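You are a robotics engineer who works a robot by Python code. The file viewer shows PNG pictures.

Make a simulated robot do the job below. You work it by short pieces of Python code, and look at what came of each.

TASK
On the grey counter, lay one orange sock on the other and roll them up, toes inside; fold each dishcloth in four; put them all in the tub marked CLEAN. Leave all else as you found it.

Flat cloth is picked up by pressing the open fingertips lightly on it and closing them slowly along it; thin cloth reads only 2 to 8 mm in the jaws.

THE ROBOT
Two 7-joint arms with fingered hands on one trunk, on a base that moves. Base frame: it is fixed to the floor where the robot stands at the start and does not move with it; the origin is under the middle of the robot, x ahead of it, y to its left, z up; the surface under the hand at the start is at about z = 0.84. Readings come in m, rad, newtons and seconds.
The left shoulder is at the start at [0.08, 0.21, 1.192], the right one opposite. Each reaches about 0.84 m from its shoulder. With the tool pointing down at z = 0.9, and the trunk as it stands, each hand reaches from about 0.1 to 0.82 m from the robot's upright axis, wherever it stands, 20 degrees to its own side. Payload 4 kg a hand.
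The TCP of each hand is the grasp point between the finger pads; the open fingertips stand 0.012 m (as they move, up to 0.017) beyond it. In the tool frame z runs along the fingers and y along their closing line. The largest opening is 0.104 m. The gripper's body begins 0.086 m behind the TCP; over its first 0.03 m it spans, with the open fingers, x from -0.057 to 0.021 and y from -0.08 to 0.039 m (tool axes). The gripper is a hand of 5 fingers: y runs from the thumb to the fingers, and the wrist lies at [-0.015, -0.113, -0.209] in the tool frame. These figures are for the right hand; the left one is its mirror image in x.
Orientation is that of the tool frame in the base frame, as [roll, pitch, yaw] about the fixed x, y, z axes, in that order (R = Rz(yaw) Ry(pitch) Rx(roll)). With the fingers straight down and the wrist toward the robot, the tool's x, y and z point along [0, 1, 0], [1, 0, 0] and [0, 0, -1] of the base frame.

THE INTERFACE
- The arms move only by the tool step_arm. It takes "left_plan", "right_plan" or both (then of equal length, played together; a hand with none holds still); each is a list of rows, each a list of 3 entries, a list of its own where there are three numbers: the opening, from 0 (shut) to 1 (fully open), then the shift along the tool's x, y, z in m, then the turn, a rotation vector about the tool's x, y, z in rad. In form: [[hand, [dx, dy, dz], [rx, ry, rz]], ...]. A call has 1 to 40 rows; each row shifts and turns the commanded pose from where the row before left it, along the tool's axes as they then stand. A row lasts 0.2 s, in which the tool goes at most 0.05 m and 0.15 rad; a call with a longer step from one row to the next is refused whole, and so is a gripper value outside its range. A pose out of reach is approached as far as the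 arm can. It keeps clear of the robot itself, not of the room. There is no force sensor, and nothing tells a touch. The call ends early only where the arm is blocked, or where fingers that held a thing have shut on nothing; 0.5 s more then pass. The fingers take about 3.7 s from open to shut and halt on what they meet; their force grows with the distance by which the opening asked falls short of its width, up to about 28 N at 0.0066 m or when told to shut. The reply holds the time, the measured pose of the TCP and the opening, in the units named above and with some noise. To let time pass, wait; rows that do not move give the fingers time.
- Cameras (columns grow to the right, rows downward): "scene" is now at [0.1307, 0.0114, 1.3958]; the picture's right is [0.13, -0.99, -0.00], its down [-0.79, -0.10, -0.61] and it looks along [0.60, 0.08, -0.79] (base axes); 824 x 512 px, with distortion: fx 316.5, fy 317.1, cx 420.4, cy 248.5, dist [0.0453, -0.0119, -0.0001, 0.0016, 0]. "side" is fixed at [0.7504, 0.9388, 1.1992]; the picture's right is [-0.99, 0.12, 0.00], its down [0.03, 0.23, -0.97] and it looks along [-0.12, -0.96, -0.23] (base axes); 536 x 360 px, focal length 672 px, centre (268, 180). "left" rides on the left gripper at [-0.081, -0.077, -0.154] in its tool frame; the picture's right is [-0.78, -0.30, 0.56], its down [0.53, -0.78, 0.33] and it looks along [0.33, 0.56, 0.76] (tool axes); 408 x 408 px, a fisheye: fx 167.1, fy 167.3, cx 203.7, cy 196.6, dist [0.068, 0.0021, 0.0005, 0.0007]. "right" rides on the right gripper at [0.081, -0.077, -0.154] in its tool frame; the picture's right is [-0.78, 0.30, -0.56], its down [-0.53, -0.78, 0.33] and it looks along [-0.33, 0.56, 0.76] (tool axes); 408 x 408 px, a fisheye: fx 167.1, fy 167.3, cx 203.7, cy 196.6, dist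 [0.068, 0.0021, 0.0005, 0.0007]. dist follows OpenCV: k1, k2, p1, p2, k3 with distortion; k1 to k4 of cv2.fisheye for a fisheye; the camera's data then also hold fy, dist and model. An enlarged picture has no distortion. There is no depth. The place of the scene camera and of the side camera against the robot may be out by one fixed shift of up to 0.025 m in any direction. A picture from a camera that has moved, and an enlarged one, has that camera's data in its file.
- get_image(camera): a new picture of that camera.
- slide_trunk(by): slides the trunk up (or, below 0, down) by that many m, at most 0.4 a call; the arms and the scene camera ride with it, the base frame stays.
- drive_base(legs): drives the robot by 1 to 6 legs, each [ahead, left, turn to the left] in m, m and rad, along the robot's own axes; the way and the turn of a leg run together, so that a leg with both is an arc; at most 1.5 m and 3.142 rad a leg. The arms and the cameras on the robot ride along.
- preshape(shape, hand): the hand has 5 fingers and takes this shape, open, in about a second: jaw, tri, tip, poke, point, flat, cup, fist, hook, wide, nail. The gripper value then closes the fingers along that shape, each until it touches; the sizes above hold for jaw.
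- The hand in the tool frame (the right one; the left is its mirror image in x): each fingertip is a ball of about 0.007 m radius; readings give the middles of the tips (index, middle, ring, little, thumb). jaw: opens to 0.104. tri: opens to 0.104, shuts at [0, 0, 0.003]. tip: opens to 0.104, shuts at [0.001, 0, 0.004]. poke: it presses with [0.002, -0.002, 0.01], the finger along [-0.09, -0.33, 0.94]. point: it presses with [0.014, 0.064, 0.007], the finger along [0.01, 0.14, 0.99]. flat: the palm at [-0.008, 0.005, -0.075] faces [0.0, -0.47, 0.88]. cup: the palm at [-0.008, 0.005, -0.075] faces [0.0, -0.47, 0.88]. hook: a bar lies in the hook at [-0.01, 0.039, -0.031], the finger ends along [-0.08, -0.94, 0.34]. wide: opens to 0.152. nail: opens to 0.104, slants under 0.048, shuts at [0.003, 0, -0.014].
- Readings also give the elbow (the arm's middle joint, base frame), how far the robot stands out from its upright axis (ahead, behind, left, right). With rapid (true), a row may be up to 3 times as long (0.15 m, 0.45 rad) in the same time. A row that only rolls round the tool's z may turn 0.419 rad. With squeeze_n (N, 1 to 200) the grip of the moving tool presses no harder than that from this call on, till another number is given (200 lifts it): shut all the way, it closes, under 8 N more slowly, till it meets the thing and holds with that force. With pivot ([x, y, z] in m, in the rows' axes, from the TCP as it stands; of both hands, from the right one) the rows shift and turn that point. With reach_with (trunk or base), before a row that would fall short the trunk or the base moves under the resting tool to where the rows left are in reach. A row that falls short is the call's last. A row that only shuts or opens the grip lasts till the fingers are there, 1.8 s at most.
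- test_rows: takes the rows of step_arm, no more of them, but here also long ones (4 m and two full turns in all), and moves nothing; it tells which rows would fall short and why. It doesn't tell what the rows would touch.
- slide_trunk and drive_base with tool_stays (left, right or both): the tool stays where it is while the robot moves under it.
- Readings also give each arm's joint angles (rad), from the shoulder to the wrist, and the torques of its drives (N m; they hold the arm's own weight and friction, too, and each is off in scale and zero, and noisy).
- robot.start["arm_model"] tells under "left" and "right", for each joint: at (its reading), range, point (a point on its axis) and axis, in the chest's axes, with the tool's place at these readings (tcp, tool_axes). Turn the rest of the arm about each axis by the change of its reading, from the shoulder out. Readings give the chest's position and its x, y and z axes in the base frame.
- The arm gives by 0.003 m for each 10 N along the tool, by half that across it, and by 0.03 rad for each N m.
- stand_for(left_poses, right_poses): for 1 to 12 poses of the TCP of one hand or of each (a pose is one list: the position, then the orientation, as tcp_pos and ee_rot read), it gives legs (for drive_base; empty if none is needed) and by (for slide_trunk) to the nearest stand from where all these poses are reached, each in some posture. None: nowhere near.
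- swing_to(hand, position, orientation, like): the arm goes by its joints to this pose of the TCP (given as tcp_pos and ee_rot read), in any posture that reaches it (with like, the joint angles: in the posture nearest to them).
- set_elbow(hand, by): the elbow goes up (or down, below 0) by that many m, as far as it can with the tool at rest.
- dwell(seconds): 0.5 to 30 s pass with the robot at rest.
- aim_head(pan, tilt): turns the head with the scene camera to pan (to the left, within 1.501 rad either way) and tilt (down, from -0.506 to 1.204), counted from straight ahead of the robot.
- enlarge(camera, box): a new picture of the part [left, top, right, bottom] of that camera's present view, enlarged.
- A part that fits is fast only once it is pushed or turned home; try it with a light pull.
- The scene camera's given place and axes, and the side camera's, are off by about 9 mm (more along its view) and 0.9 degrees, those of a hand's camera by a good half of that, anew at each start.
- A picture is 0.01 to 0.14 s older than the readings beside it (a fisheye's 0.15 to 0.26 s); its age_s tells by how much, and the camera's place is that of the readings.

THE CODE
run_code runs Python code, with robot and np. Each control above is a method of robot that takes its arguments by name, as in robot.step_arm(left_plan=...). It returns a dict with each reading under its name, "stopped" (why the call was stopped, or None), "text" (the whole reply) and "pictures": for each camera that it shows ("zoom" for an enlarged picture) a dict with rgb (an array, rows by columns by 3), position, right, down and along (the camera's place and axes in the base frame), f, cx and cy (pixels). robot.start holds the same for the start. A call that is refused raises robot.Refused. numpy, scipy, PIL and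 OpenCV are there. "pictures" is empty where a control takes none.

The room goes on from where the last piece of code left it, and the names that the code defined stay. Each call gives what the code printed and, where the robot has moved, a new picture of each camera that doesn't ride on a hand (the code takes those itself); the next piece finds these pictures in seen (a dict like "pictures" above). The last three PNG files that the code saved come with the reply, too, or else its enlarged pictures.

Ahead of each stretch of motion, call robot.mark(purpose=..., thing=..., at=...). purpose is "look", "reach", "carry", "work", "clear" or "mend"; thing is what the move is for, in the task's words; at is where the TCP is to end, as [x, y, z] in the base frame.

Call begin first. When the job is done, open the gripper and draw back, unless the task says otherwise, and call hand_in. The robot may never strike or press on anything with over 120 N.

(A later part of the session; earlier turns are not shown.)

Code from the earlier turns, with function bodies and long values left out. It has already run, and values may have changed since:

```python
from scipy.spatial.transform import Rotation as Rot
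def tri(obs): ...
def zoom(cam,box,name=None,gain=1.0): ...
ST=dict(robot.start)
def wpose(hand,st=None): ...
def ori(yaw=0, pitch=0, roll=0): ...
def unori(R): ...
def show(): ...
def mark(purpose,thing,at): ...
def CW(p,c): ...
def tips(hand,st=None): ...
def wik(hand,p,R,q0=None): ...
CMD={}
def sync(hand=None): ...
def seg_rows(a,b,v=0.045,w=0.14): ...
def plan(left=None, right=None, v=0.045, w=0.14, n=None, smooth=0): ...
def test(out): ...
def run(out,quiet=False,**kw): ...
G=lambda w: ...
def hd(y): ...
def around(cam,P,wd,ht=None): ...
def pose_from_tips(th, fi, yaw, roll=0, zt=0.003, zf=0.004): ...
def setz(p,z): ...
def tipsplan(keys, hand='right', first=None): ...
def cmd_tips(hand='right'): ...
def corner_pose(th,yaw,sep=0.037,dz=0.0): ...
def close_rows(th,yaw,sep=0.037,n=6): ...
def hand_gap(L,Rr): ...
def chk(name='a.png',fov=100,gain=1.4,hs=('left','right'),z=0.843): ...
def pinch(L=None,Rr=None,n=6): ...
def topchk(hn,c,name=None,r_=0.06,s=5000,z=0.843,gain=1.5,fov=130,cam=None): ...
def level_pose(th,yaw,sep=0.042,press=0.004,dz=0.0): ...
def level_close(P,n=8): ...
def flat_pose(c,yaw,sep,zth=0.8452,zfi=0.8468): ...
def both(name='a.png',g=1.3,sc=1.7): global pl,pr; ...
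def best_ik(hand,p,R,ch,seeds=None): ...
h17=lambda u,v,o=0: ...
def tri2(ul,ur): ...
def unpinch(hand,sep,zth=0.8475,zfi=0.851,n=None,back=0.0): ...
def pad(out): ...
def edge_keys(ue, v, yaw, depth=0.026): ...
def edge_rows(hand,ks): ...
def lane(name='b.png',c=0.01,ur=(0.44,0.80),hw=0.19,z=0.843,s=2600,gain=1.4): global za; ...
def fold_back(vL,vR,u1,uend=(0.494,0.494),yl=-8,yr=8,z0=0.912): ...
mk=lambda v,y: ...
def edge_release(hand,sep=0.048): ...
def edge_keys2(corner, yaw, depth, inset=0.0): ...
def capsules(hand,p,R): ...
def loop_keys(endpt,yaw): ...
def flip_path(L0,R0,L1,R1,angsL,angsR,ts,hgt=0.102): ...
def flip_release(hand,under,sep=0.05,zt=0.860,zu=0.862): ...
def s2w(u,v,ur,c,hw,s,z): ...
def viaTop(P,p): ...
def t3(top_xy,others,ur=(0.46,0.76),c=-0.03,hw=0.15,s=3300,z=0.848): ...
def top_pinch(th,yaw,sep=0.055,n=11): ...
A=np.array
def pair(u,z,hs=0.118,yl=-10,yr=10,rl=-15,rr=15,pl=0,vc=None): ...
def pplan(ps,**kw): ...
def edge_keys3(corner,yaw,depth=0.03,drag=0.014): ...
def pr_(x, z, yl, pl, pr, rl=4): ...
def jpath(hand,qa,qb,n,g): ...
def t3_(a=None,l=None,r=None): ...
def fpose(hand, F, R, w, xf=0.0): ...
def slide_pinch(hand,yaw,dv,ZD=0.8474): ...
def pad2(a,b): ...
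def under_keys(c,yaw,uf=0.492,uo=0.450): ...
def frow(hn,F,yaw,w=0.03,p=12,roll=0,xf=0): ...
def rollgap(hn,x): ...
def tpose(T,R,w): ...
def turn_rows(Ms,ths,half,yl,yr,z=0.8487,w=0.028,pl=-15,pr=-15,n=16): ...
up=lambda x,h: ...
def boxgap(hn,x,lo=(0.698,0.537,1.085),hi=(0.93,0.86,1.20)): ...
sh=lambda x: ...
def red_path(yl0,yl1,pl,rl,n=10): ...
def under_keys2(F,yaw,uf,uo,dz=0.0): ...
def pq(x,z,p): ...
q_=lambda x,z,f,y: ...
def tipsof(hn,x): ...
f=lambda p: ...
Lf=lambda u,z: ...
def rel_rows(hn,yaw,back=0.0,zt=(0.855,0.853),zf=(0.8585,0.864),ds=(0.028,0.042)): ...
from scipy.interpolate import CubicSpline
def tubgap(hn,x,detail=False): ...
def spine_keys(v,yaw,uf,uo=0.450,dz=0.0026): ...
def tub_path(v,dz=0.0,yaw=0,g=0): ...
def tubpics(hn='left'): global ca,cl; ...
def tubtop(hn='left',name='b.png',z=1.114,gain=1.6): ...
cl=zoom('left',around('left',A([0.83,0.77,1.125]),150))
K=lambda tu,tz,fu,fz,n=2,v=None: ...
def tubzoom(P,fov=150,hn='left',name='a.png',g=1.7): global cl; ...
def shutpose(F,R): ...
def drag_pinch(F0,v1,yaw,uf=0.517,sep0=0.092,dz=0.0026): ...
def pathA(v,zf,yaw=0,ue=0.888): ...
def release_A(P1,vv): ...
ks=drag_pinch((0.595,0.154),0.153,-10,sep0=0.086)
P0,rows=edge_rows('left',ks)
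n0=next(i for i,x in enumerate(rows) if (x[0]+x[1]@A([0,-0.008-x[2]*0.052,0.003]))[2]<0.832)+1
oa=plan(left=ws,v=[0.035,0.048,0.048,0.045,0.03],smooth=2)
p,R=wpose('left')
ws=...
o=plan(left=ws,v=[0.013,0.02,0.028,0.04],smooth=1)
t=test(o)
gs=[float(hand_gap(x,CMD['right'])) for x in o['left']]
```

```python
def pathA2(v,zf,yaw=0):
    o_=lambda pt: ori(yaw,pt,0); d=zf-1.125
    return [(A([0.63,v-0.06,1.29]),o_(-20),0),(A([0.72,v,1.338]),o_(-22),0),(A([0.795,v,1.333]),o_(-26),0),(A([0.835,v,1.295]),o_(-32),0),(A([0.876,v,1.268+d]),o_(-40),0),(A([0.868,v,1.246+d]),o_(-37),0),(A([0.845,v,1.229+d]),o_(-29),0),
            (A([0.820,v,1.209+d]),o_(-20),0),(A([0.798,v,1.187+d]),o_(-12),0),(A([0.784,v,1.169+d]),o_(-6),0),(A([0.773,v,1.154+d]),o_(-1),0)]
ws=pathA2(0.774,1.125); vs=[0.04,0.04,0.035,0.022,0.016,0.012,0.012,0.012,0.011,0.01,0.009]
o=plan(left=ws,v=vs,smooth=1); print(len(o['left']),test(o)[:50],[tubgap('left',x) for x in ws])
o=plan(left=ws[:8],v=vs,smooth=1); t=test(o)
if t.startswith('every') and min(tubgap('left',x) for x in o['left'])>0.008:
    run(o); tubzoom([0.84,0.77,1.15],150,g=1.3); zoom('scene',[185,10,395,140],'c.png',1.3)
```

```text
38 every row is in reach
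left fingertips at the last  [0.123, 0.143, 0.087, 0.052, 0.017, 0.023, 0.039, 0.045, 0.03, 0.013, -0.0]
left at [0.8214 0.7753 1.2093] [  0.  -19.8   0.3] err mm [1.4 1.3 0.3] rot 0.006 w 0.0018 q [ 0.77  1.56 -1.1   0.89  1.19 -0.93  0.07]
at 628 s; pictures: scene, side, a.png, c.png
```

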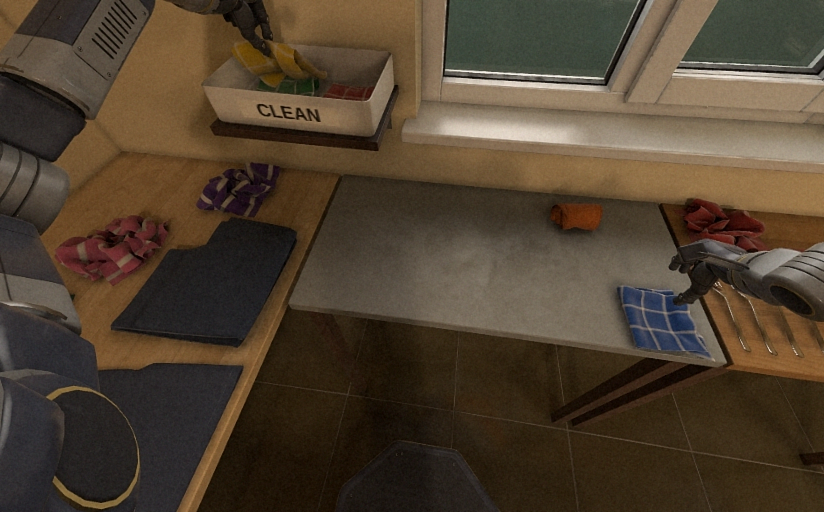

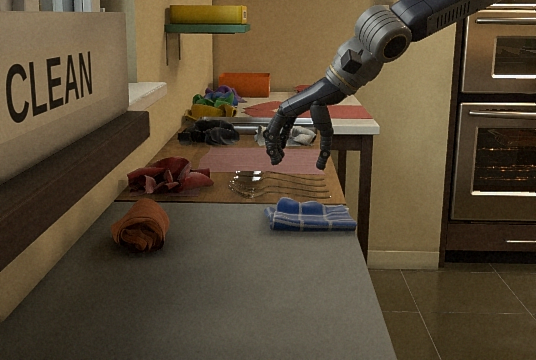

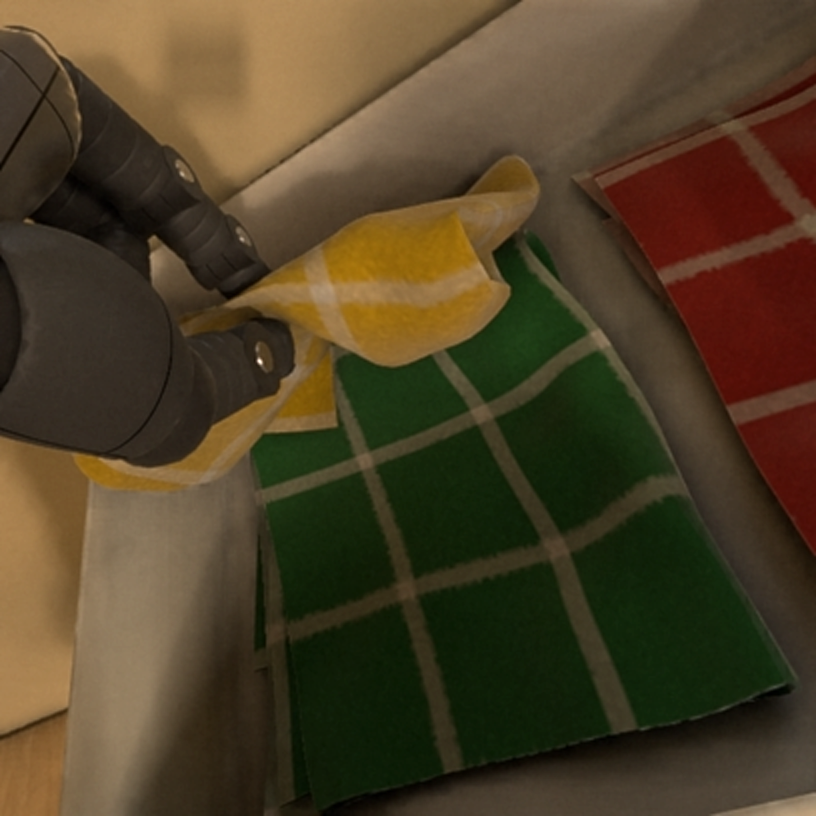

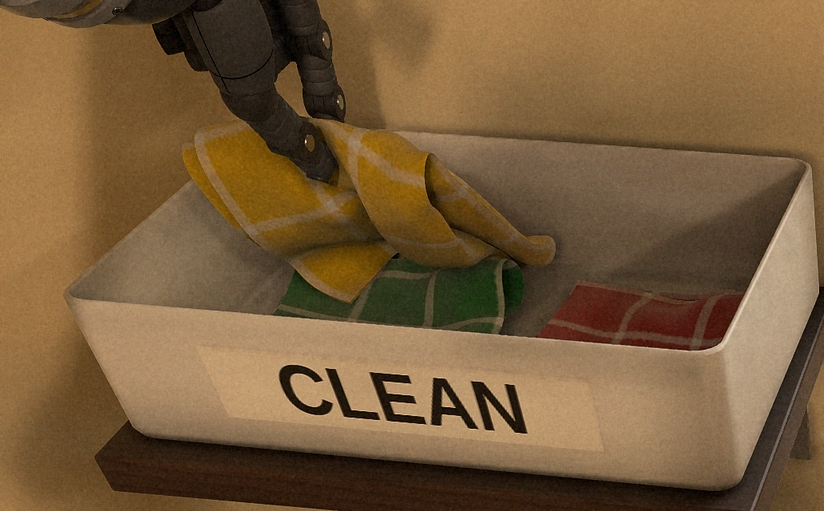

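```python
w1=[(A([0.842,0.778,1.25]),ori(0,-30,0),0),(A([0.862,0.786,1.282]),ori(0,-39,0),0),(A([0.880,0.790,1.284]),ori(0,-43,0),0)]
o=plan(left=w1,v=0.014,smooth=1); t=test(o); print(t[:50],[tubgap('left',x) for x in o['left']])
if t.startswith('every') and min(tubgap('left',x) for x in o['left'])>0.008:
    mark('mend','yellow dishcloth',w1[-1][0]); run(o); tubzoom([0.87,0.78,1.20],120,g=1.3); ca=zoom('scene',[205,0,365,100],'c.png',1.3)
```

```text
every row is in reach
left fingertips at the last  [0.052, 0.05, 0.047, 0.043, 0.039, 0.035, 0.03, 0.022, 0.013]
left at [0.8809 0.7915 1.2844] [ -0.1 -42.9   0.2] err mm [0.9 1.5 0.4] rot 0.004 w 0.0018 q [ 0.72  1.53 -1.    0.78  1.18 -0.53 -0.07]
at 631 s; pictures: scene, side, a.png, c.png
```

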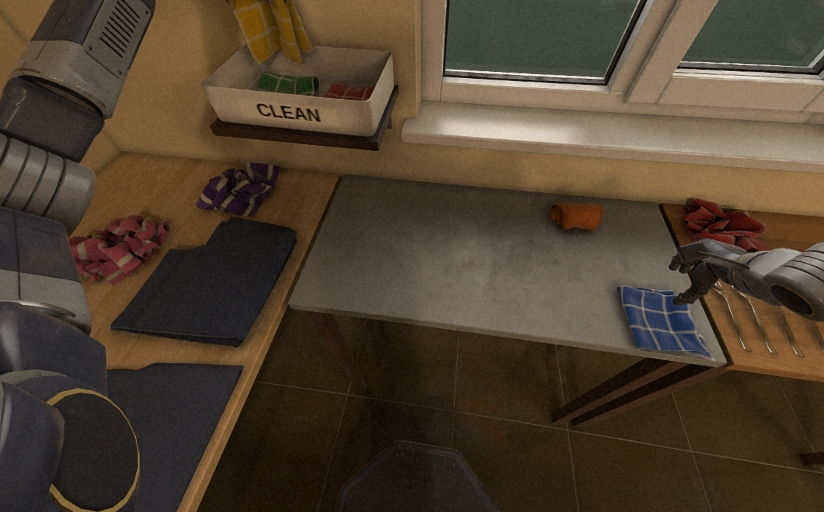

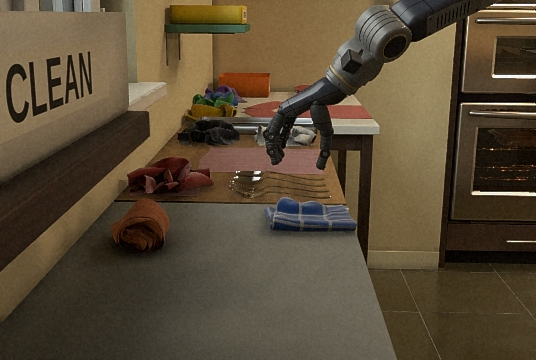

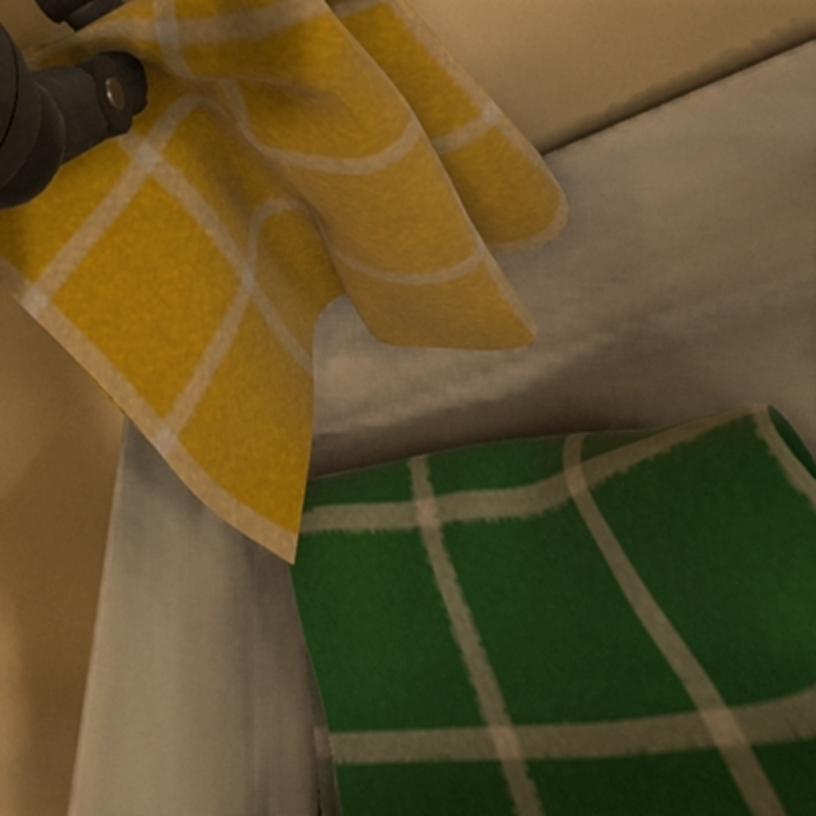

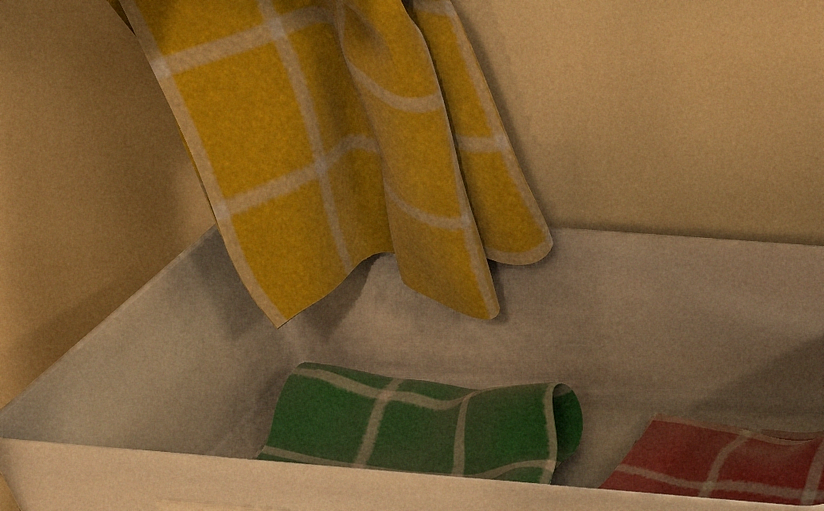

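```python
c1=CW(ca,'scene'); c2=CW(cl,'left')
for nm,a,b in [('BL',(279,326),(294,562)),('BR near',(496,317),(533,343)),('BR far',(551,245),(566,210)),('x',(320,168),(250,278)),('L2',(228,208),(165,440)),('ridge',(385,253),(340,296)),('g stripe',(390,392),(427,510)),('g R',(549,388),(762,412))]:
    X,e=tri([(c1,a),(c2,A(b)/2-0.25)]); print(nm,X.round(3),e)
```

```text
BL [0.842 0.813 1.166] [0.0017, 0.0017]
BR near [0.886 0.746 1.153] [0.003, 0.003]
BR far [0.899 0.721 1.175] [0.0035, 0.0035]
x [0.882 0.797 1.207] [0.0009, 0.0009]
L2 [0.847 0.82  1.205] [0.0026, 0.0026]
ridge [0.904 0.791 1.169] [0.0009, 0.0009]
g stripe [0.872 0.794 1.127] [0.002, 0.002]
g R [0.859 0.713 1.142] [0.0015, 0.0015]
at 631 s; pictures: none, as the robot has not moved
```

```python
w1=[(A([0.881,0.800,1.262]),ori(-16,-43,0),0),(A([0.880,0.801,1.244]),ori(-16,-42,0),0),(A([0.873,0.783,1.231]),ori(-13,-38,0),0),(A([0.853,0.766,1.220]),ori(-8,-31,0),0),(A([0.824,0.764,1.206]),ori(-4,-22,0),0)]
o=plan(left=w1,v=0.010,smooth=1); t=test(o); print(t[:50],[tubgap('left',x) for x in o['left']])
if t.startswith('every') and min(tubgap('left',x) for x in o['left'])>0.006:
    mark('carry','yellow dishcloth',[0.775,0.766,1.155]); run(o); tubzoom([0.85,0.78,1.15],130,g=1.3); ca=zoom('scene',[205,20,365,120],'c.png',1.3)
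```

```text
every row is in reach
left fingertips at the last  [0.01, 0.007, 0.003, 0.003, 0.004, 0.005, 0.007, 0.01, 0.015, 0.021, 0.027, 0.033, 0.039, 0.045, 0.05]
at 631 s; pictures: scene, side
```

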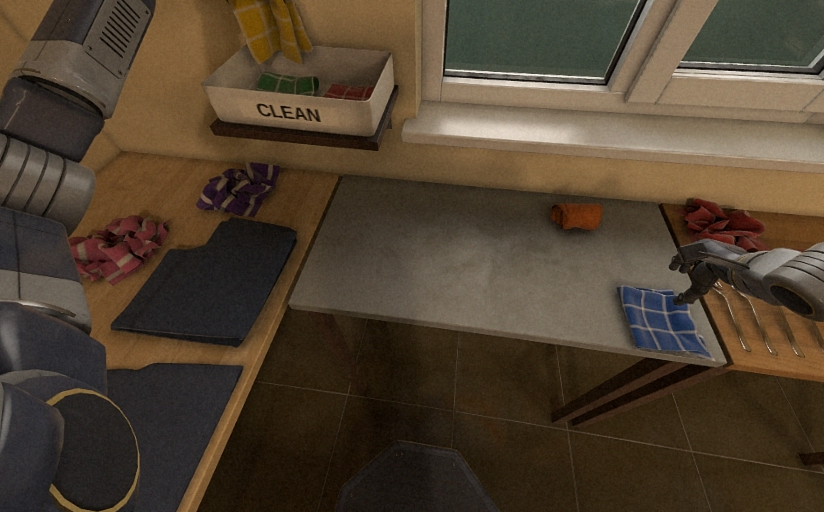

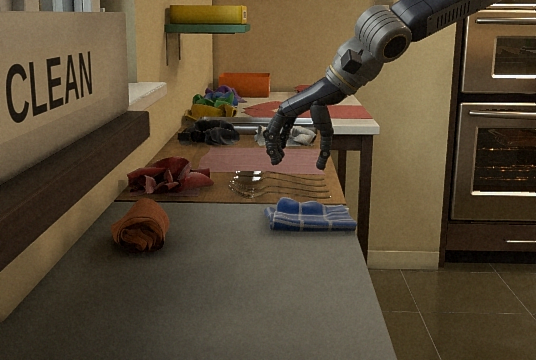

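```python
mark('carry','yellow dishcloth',[0.775,0.766,1.155]); run(o); tubzoom([0.85,0.78,1.15],130,g=1.3); ca=zoom('scene',[205,20,365,120],'c.png',1.3)
```

```text
left at [0.825  0.7634 1.2065] [ -4.3 -22.    0.3] err mm [ 1.  -0.6  0.5] rot 0.006 w 0.0018 q [ 0.78  1.55 -1.13  0.9   1.28 -0.86 -0.01]
at 635 s; pictures: scene, side, a.png, c.png
```

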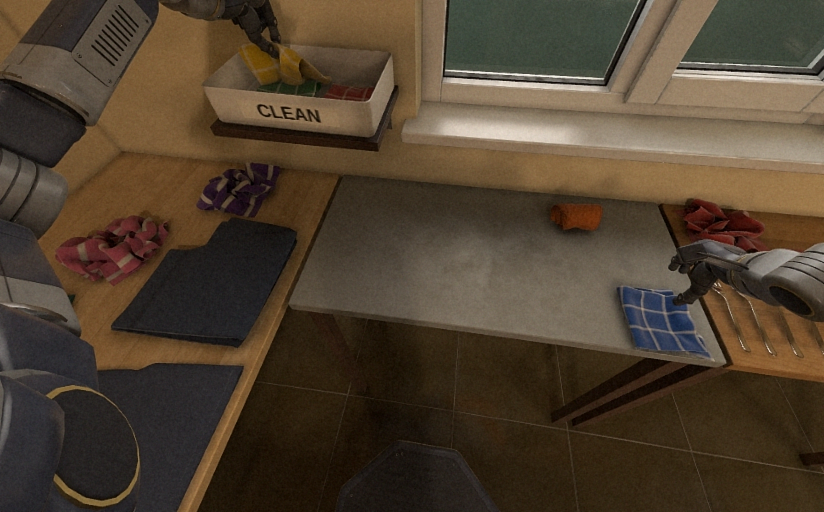

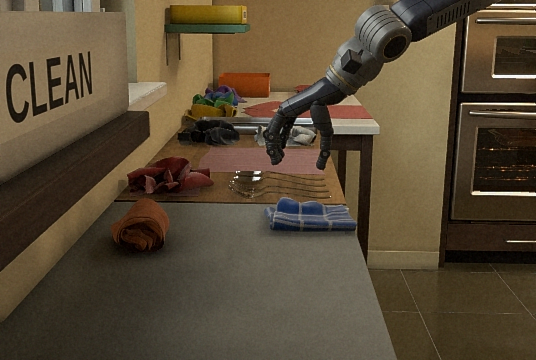

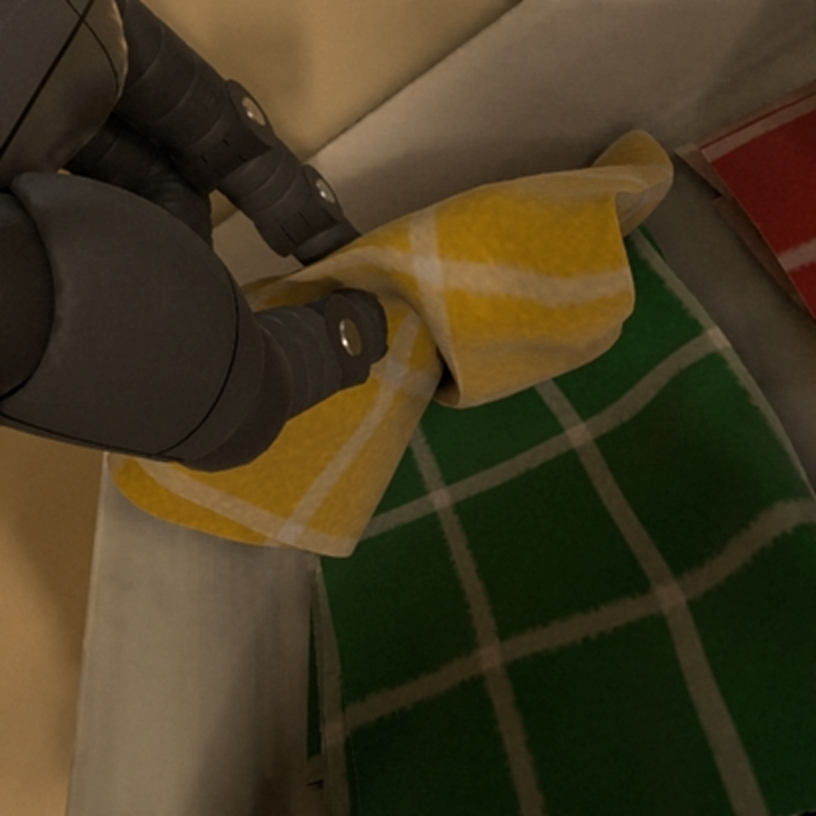

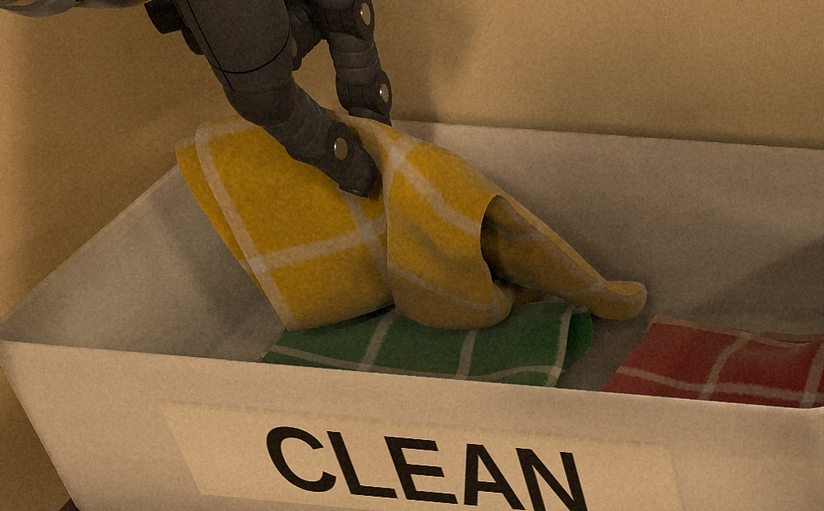

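```python
w1=[(A([0.800,0.765,1.187]),ori(-2,-13,0),0),(A([0.784,0.766,1.170]),ori(0,-6,0),0),(A([0.774,0.766,1.156]),ori(0,-1,0),0)]
o=plan(left=w1,v=0.010,smooth=1); t=test(o); print(t[:50],[tubgap('left',x) for x in o['left']])
run(o); tubzoom([0.82,0.76,1.14],170,g=1.3); ca=zoom('scene',[205,30,365,130],'c.png',1.3)
```

```text
every row is in reach
left fingertips at the last  [0.047, 0.043, 0.037, 0.031, 0.025, 0.02, 0.014, 0.008, 0.002]
left at [0.7743 0.766  1.1564] [-0.1 -1.   0.2] err mm [0.3 0.  0.4] rot 0.004 w 0.0019 q [ 0.74  1.6  -1.2   0.83  1.29 -1.2   0.06]
at 637 s; pictures: scene, side, a.png, c.png
```

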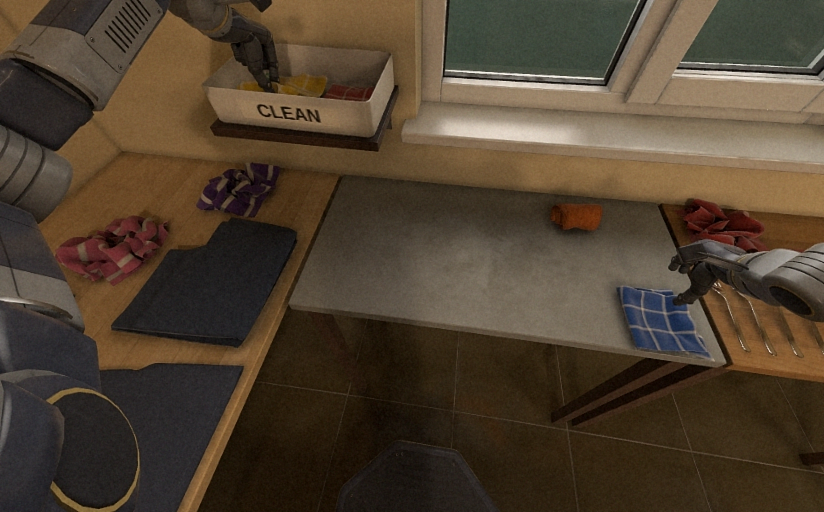

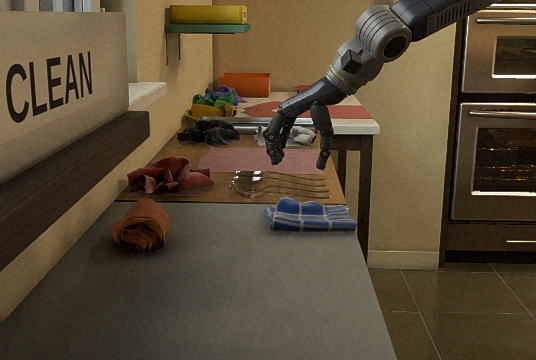

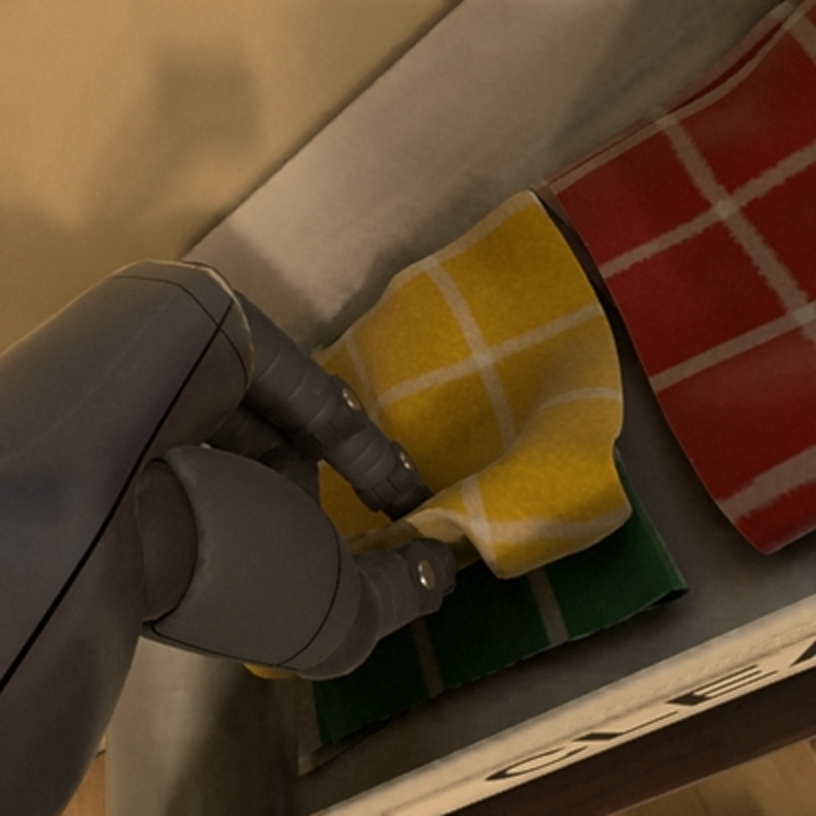

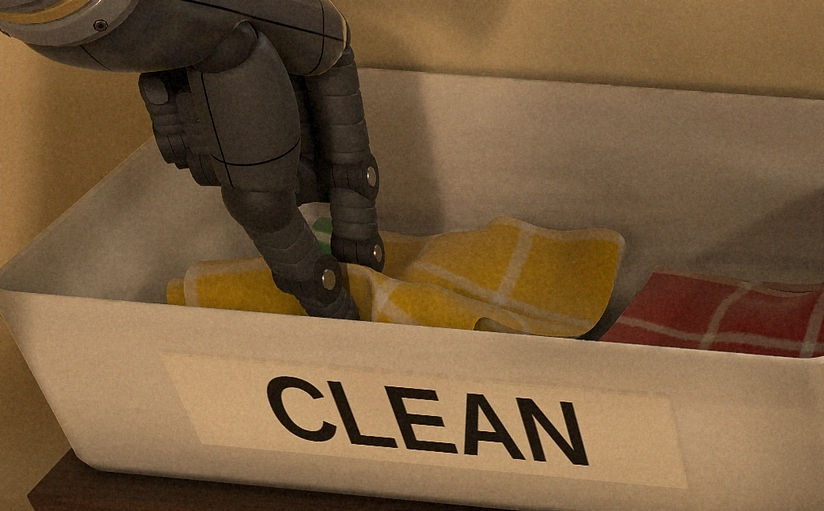

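```python
def release_B():
    T1,F1=cmd_tips('left'); p=CMD['left'][0]; u,vv,z=p
    ks=[(T1,F1,0,0),(A([u-0.018,vv,z+0.002]),A([u+0.009,vv,z-0.002]),0,3),(A([u-0.023,vv,z+0.014]),A([u+0.004,vv,z+0.009]),0,2),(A([u-0.026,vv,z+0.040]),A([u+0.002,vv,z+0.036]),0,3)]
    return tipsplan(ks)
rows=release_B()
o=plan(left=rows+[(A([0.775,0.745,1.26]),ori(-2,-10,0),G(0.025))],v=0.03); t=test(o); print(t[:50],[unori(x[1])[1].round() for x in o['left']],[tubgap('left',x) for x in o['left']])
if t.startswith('every'):
    mark('clear','yellow dishcloth',o['left'][-1][0]); run(o); tubzoom([0.81,0.75,1.13],125,g=1.3); tubtop(z=1.13,gain=1.3); ca=zoom('scene',[205,30,405,154],'c.png',1.3)
```

```text
every row is in reach
left fingertips at the last  [np.float64(2.0), np.float64(5.0), np.float64(6.0), np.float64(7.0), np.float64(8.0), np.float64(8.0), np.float64(7.0), np.float64(6.0), np.float64(1.0), np.float64(-5.0), np.float64(-10.0)] [0.004, 0.006, 0.007, 0.011, 0.014, 0.017, 0.02, 0.023, 0.037, 0.054, 0.072]
left at [0.7755 0.7458 1.2601] [ -2.  -10.1   0.1] err mm [0.5 0.8 0.1] rot 0.003 w 0.025 q [ 0.77  1.74 -1.14  0.9   1.35 -1.2   0.1 ]
at 640 s; pictures: scene, side, a.png, b.png, c.png
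```

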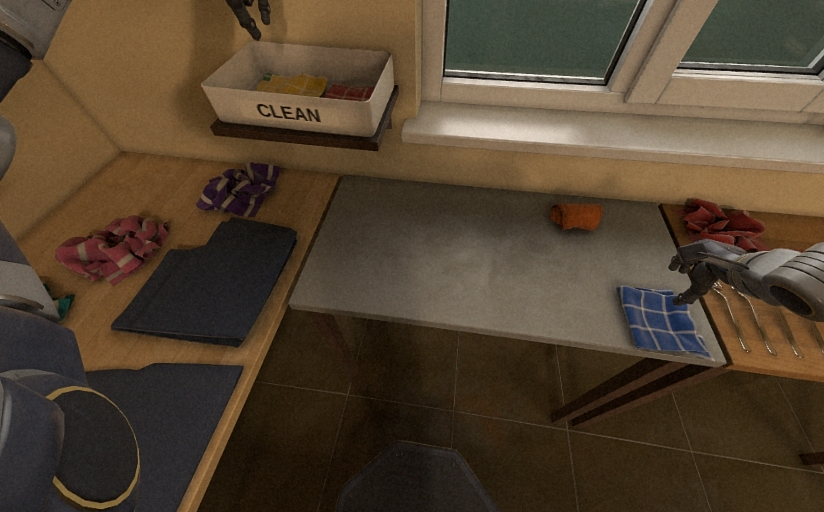

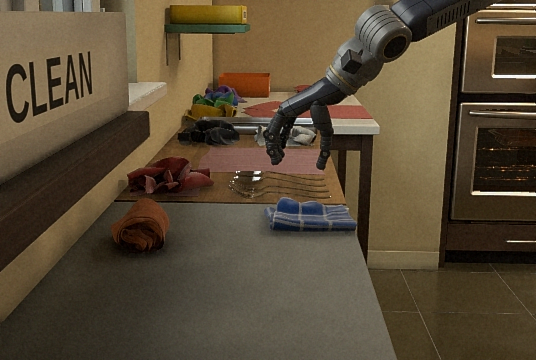

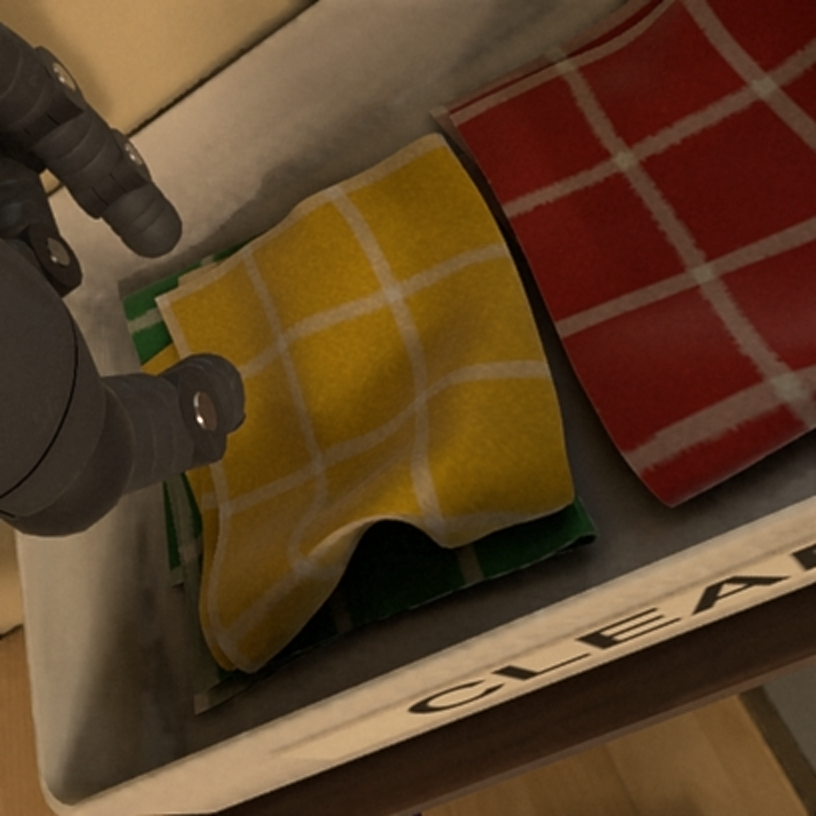

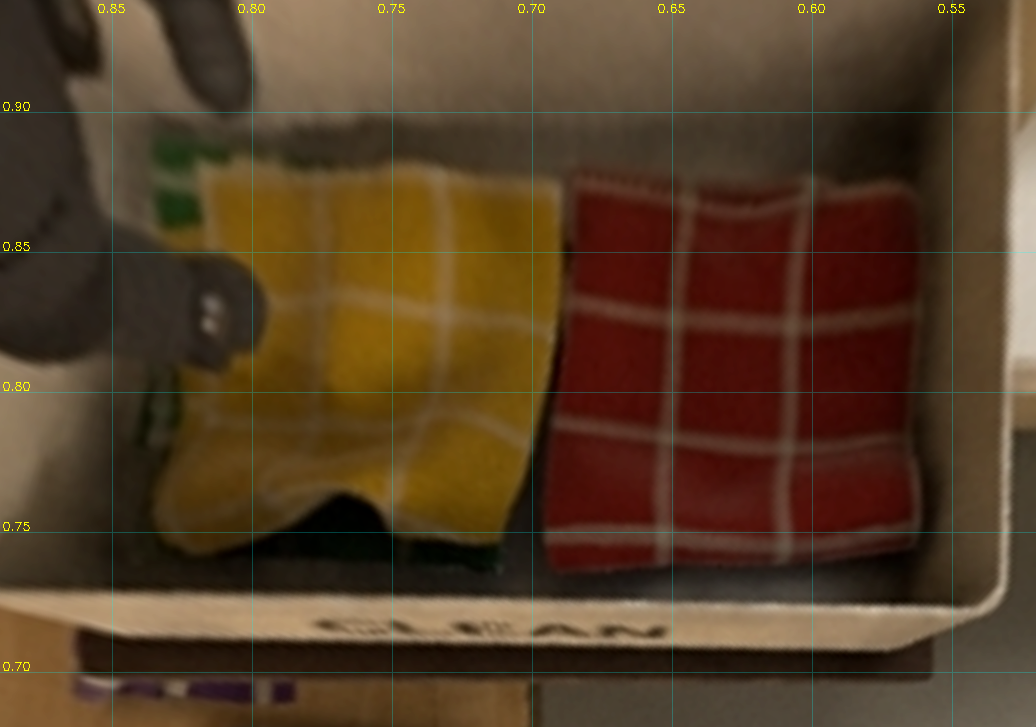

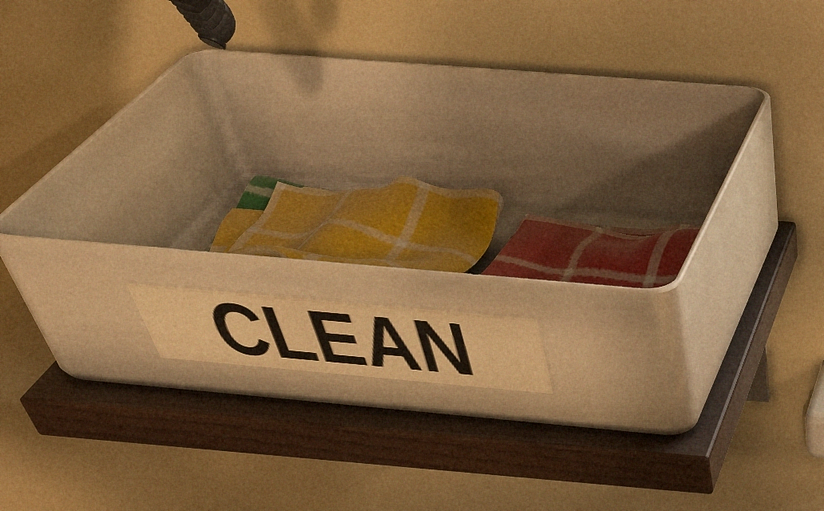

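```python
tubzoom([0.81,0.825,1.128],70,name='a.png',g=2.0); tubzoom([0.765,0.77,1.13],60,name='b.png',g=3.5); ca=zoom('scene',[245,62,315,105],'c.png',1.7)
```

```text
at 640 s; pictures: a.png, b.png, c.png
```

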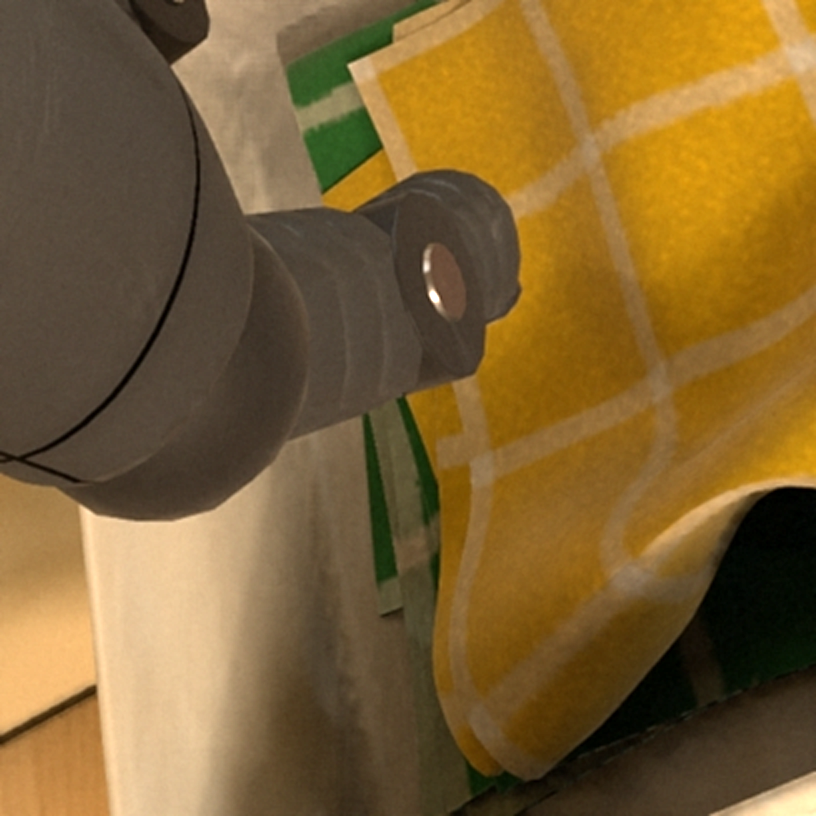

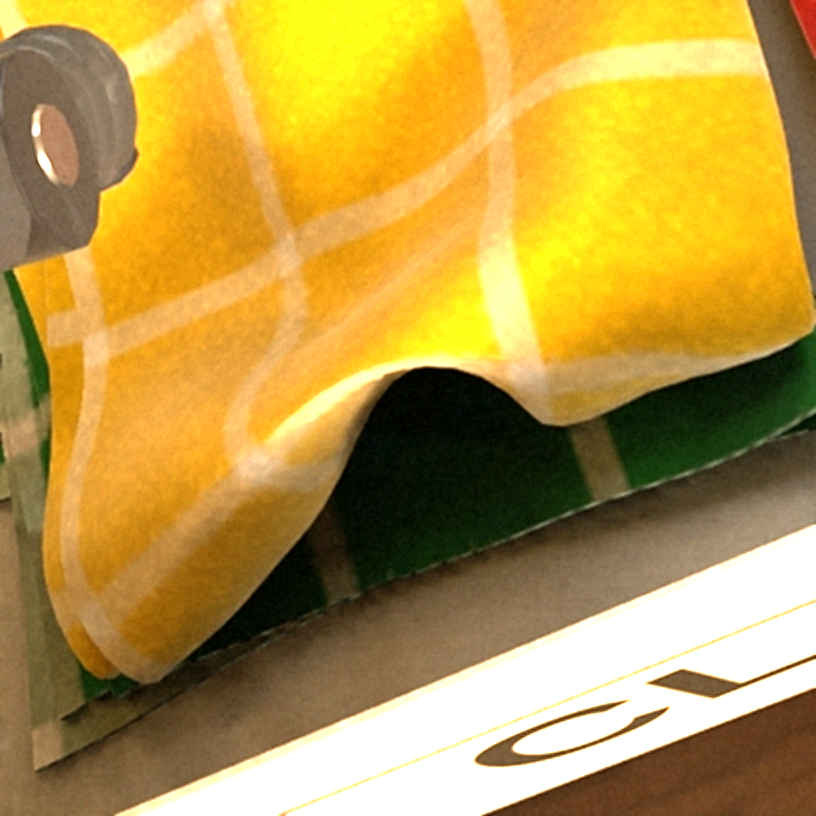

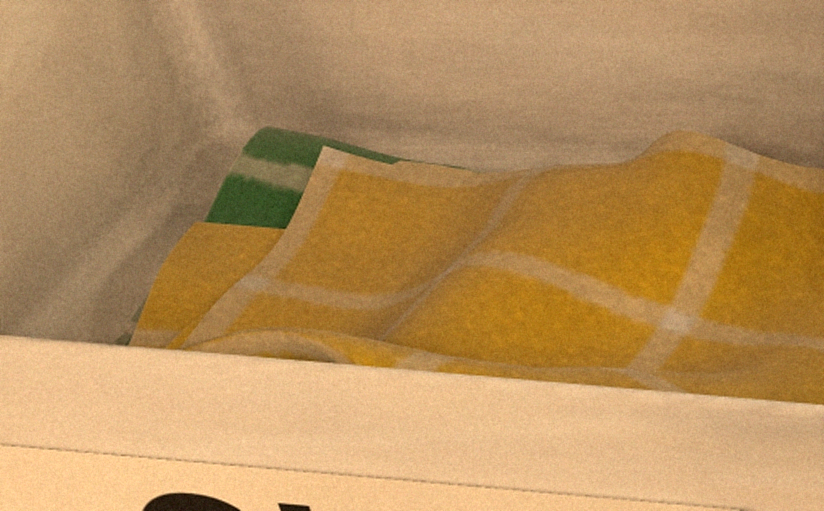

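```python
def spread(C,yaw,z=0.8497,s=0.078):
    d=hd(yaw); C=setz(A([*C,0]),z); return pose_from_tips(C-d*s/2,C+d*s/2,yaw)
Cs=[(0.550,-0.052),(0.577,-0.022),(0.590,0.05),(0.579,0.13),(0.555,0.19)]; ys=[-50,-36,-8,21,38]
c_=CubicSpline(np.linspace(0,1,5),np.c_[Cs,ys]); N=22
turnB=[spread(c_(t_)[:2],c_(t_)[2]) for t_ in np.linspace(0,1,N+1)]
oR=plan(right=[up(turnB[0],0.03),turnB[0]],v=[0.03,0.009])['right']
LW=(A([0.545,0.47,0.99]),ori(-10,-5,0),G(0.05))
oL=plan(left=[(A([0.66,0.64,1.23]),ori(-5,-8,0),G(0.035)),LW],v=0.048,smooth=2)['left']
o=pad2(oL,oR+turnB[1:]); t=test(o); print(t[:50],len(oL),len(oR),len(o['right']),min(hand_gap(a,b) for a,b in zip(o['left'],o['right'])),min(tubgap('left',x) for x in oL),max(seg_rows(a,b) for a,b in zip(turnB[:-1],turnB[1:])))
q=A(ST['right_joint angles'])
for x in turnB[::4]+[turnB[-1]]: q,e=wik('right',x[0],x[1],q); print(q.round(2),round(e,4))
print(tipsof('right',turnB[0]).round(3))
```

```text
every row is in reach
left fingertips at the last  11 9 31 0.184 0.034 1
[ 1.3   1.23 -2.02  1.53  0.47 -1.05  1.61] 0.0001
[ 1.26  1.24 -2.02  1.5   0.5  -0.95  1.52] 0.0
[ 1.21  1.29 -2.08  1.52  0.53 -0.77  1.35] 0.0
[ 1.13  1.38 -2.18  1.55  0.61 -0.52  1.16] 0.0
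[ 0.99  1.5  -2.33  1.56  0.67 -0.26  1.04] 0.0
[ 0.87  1.56 -2.42  1.58  0.66 -0.11  0.99] 0.0
[ 0.84  1.56 -2.42  1.61  0.65 -0.1   0.97] 0.0
[[ 0.58  -0.078  0.85 ]
 [ 0.567 -0.089  0.85 ]
 [ 0.555 -0.1    0.854]
 [ 0.543 -0.11   0.868]
 [ 0.525 -0.022  0.85 ]]
at 640 s; pictures: scene, side
```

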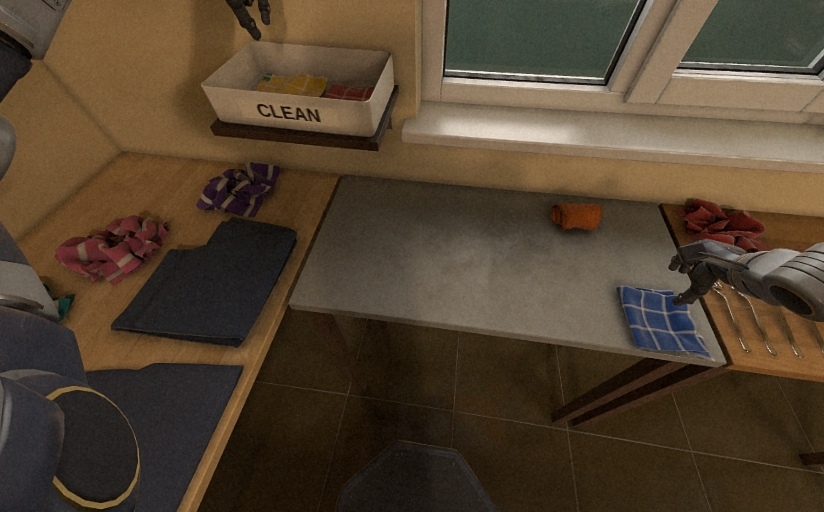

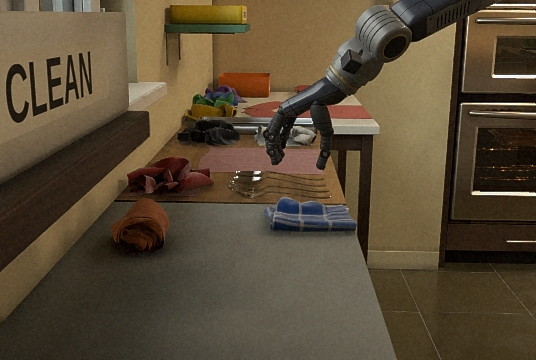

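```python
turnB=[]
for t_ in np.linspace(0,1,N+1):
    cu,cv,y=c_(t_); th=y+50; turnB.append(spread(A([cu,cv])+0.007*hd(90+th)[:2],y-10))
oR=plan(right=[up(turnB[0],0.03),turnB[0]],v=[0.03,0.009])['right']
o=pad2(oL,oR+turnB[1:]); t=test(o); print(t[:50],len(o['right']),min(hand_gap(a,b) for a,b in zip(o['left'],o['right'])))
if t.startswith('every'):
    mark('work','blue dishcloth',turnB[-1][0])
    run({k:o[k][:3] for k in o},quiet=True) if False else None
    run(o); show(); print(tips('right').round(4))
    topchk('right',[0.555,0.19,0],'a.png',r_=0.11,s=4000,z=0.847,fov=230)
    lane('b.png',c=0.17,ur=(0.44,0.90),hw=0.22,s=2200,z=0.848)
```

```text
every row is in reach
left fingertips at the last  32 0.167
left at [0.5452 0.4706 0.9901] [-10.   -4.9  -0.1] err mm [0.2 0.6 0.1] rot 0.003 w 0.0488 q [ 0.7   1.27 -1.74  2.01  0.54 -1.29  1.27]
right at [0.5484 0.1897 0.8544] [27.6 -0.9  0.2] err mm [ 0.  -0.7  1.2] rot 0.008 w 0.0422 q [ 0.99  1.42 -2.27  1.7   0.58 -0.36  0.97]
left [0.5452 0.4706 0.9901] [-10.   -4.9  -0.1] w 0.0488 q [ 0.7   1.27 -1.74  2.01  0.54 -1.29  1.27] elb [0.37 0.81 1.19]
right [0.5484 0.1897 0.8544] [27.6 -0.9  0.2] w 0.0422 q [ 0.99  1.42 -2.27  1.7   0.58 -0.36  0.97] elb [ 0.31 -0.07  1.24]
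base [0.078 0.393] -0.006 chest z 1.2728 t 647.4 stopped None
[[0.5713 0.2084 0.8515]
 [0.5776 0.1935 0.8515]
 [0.5814 0.1771 0.8544]
 [0.5906 0.1634 0.8665]
 [0.5235 0.1756 0.8507]]
at 647 s; pictures: scene, side, a.png, b.png
```

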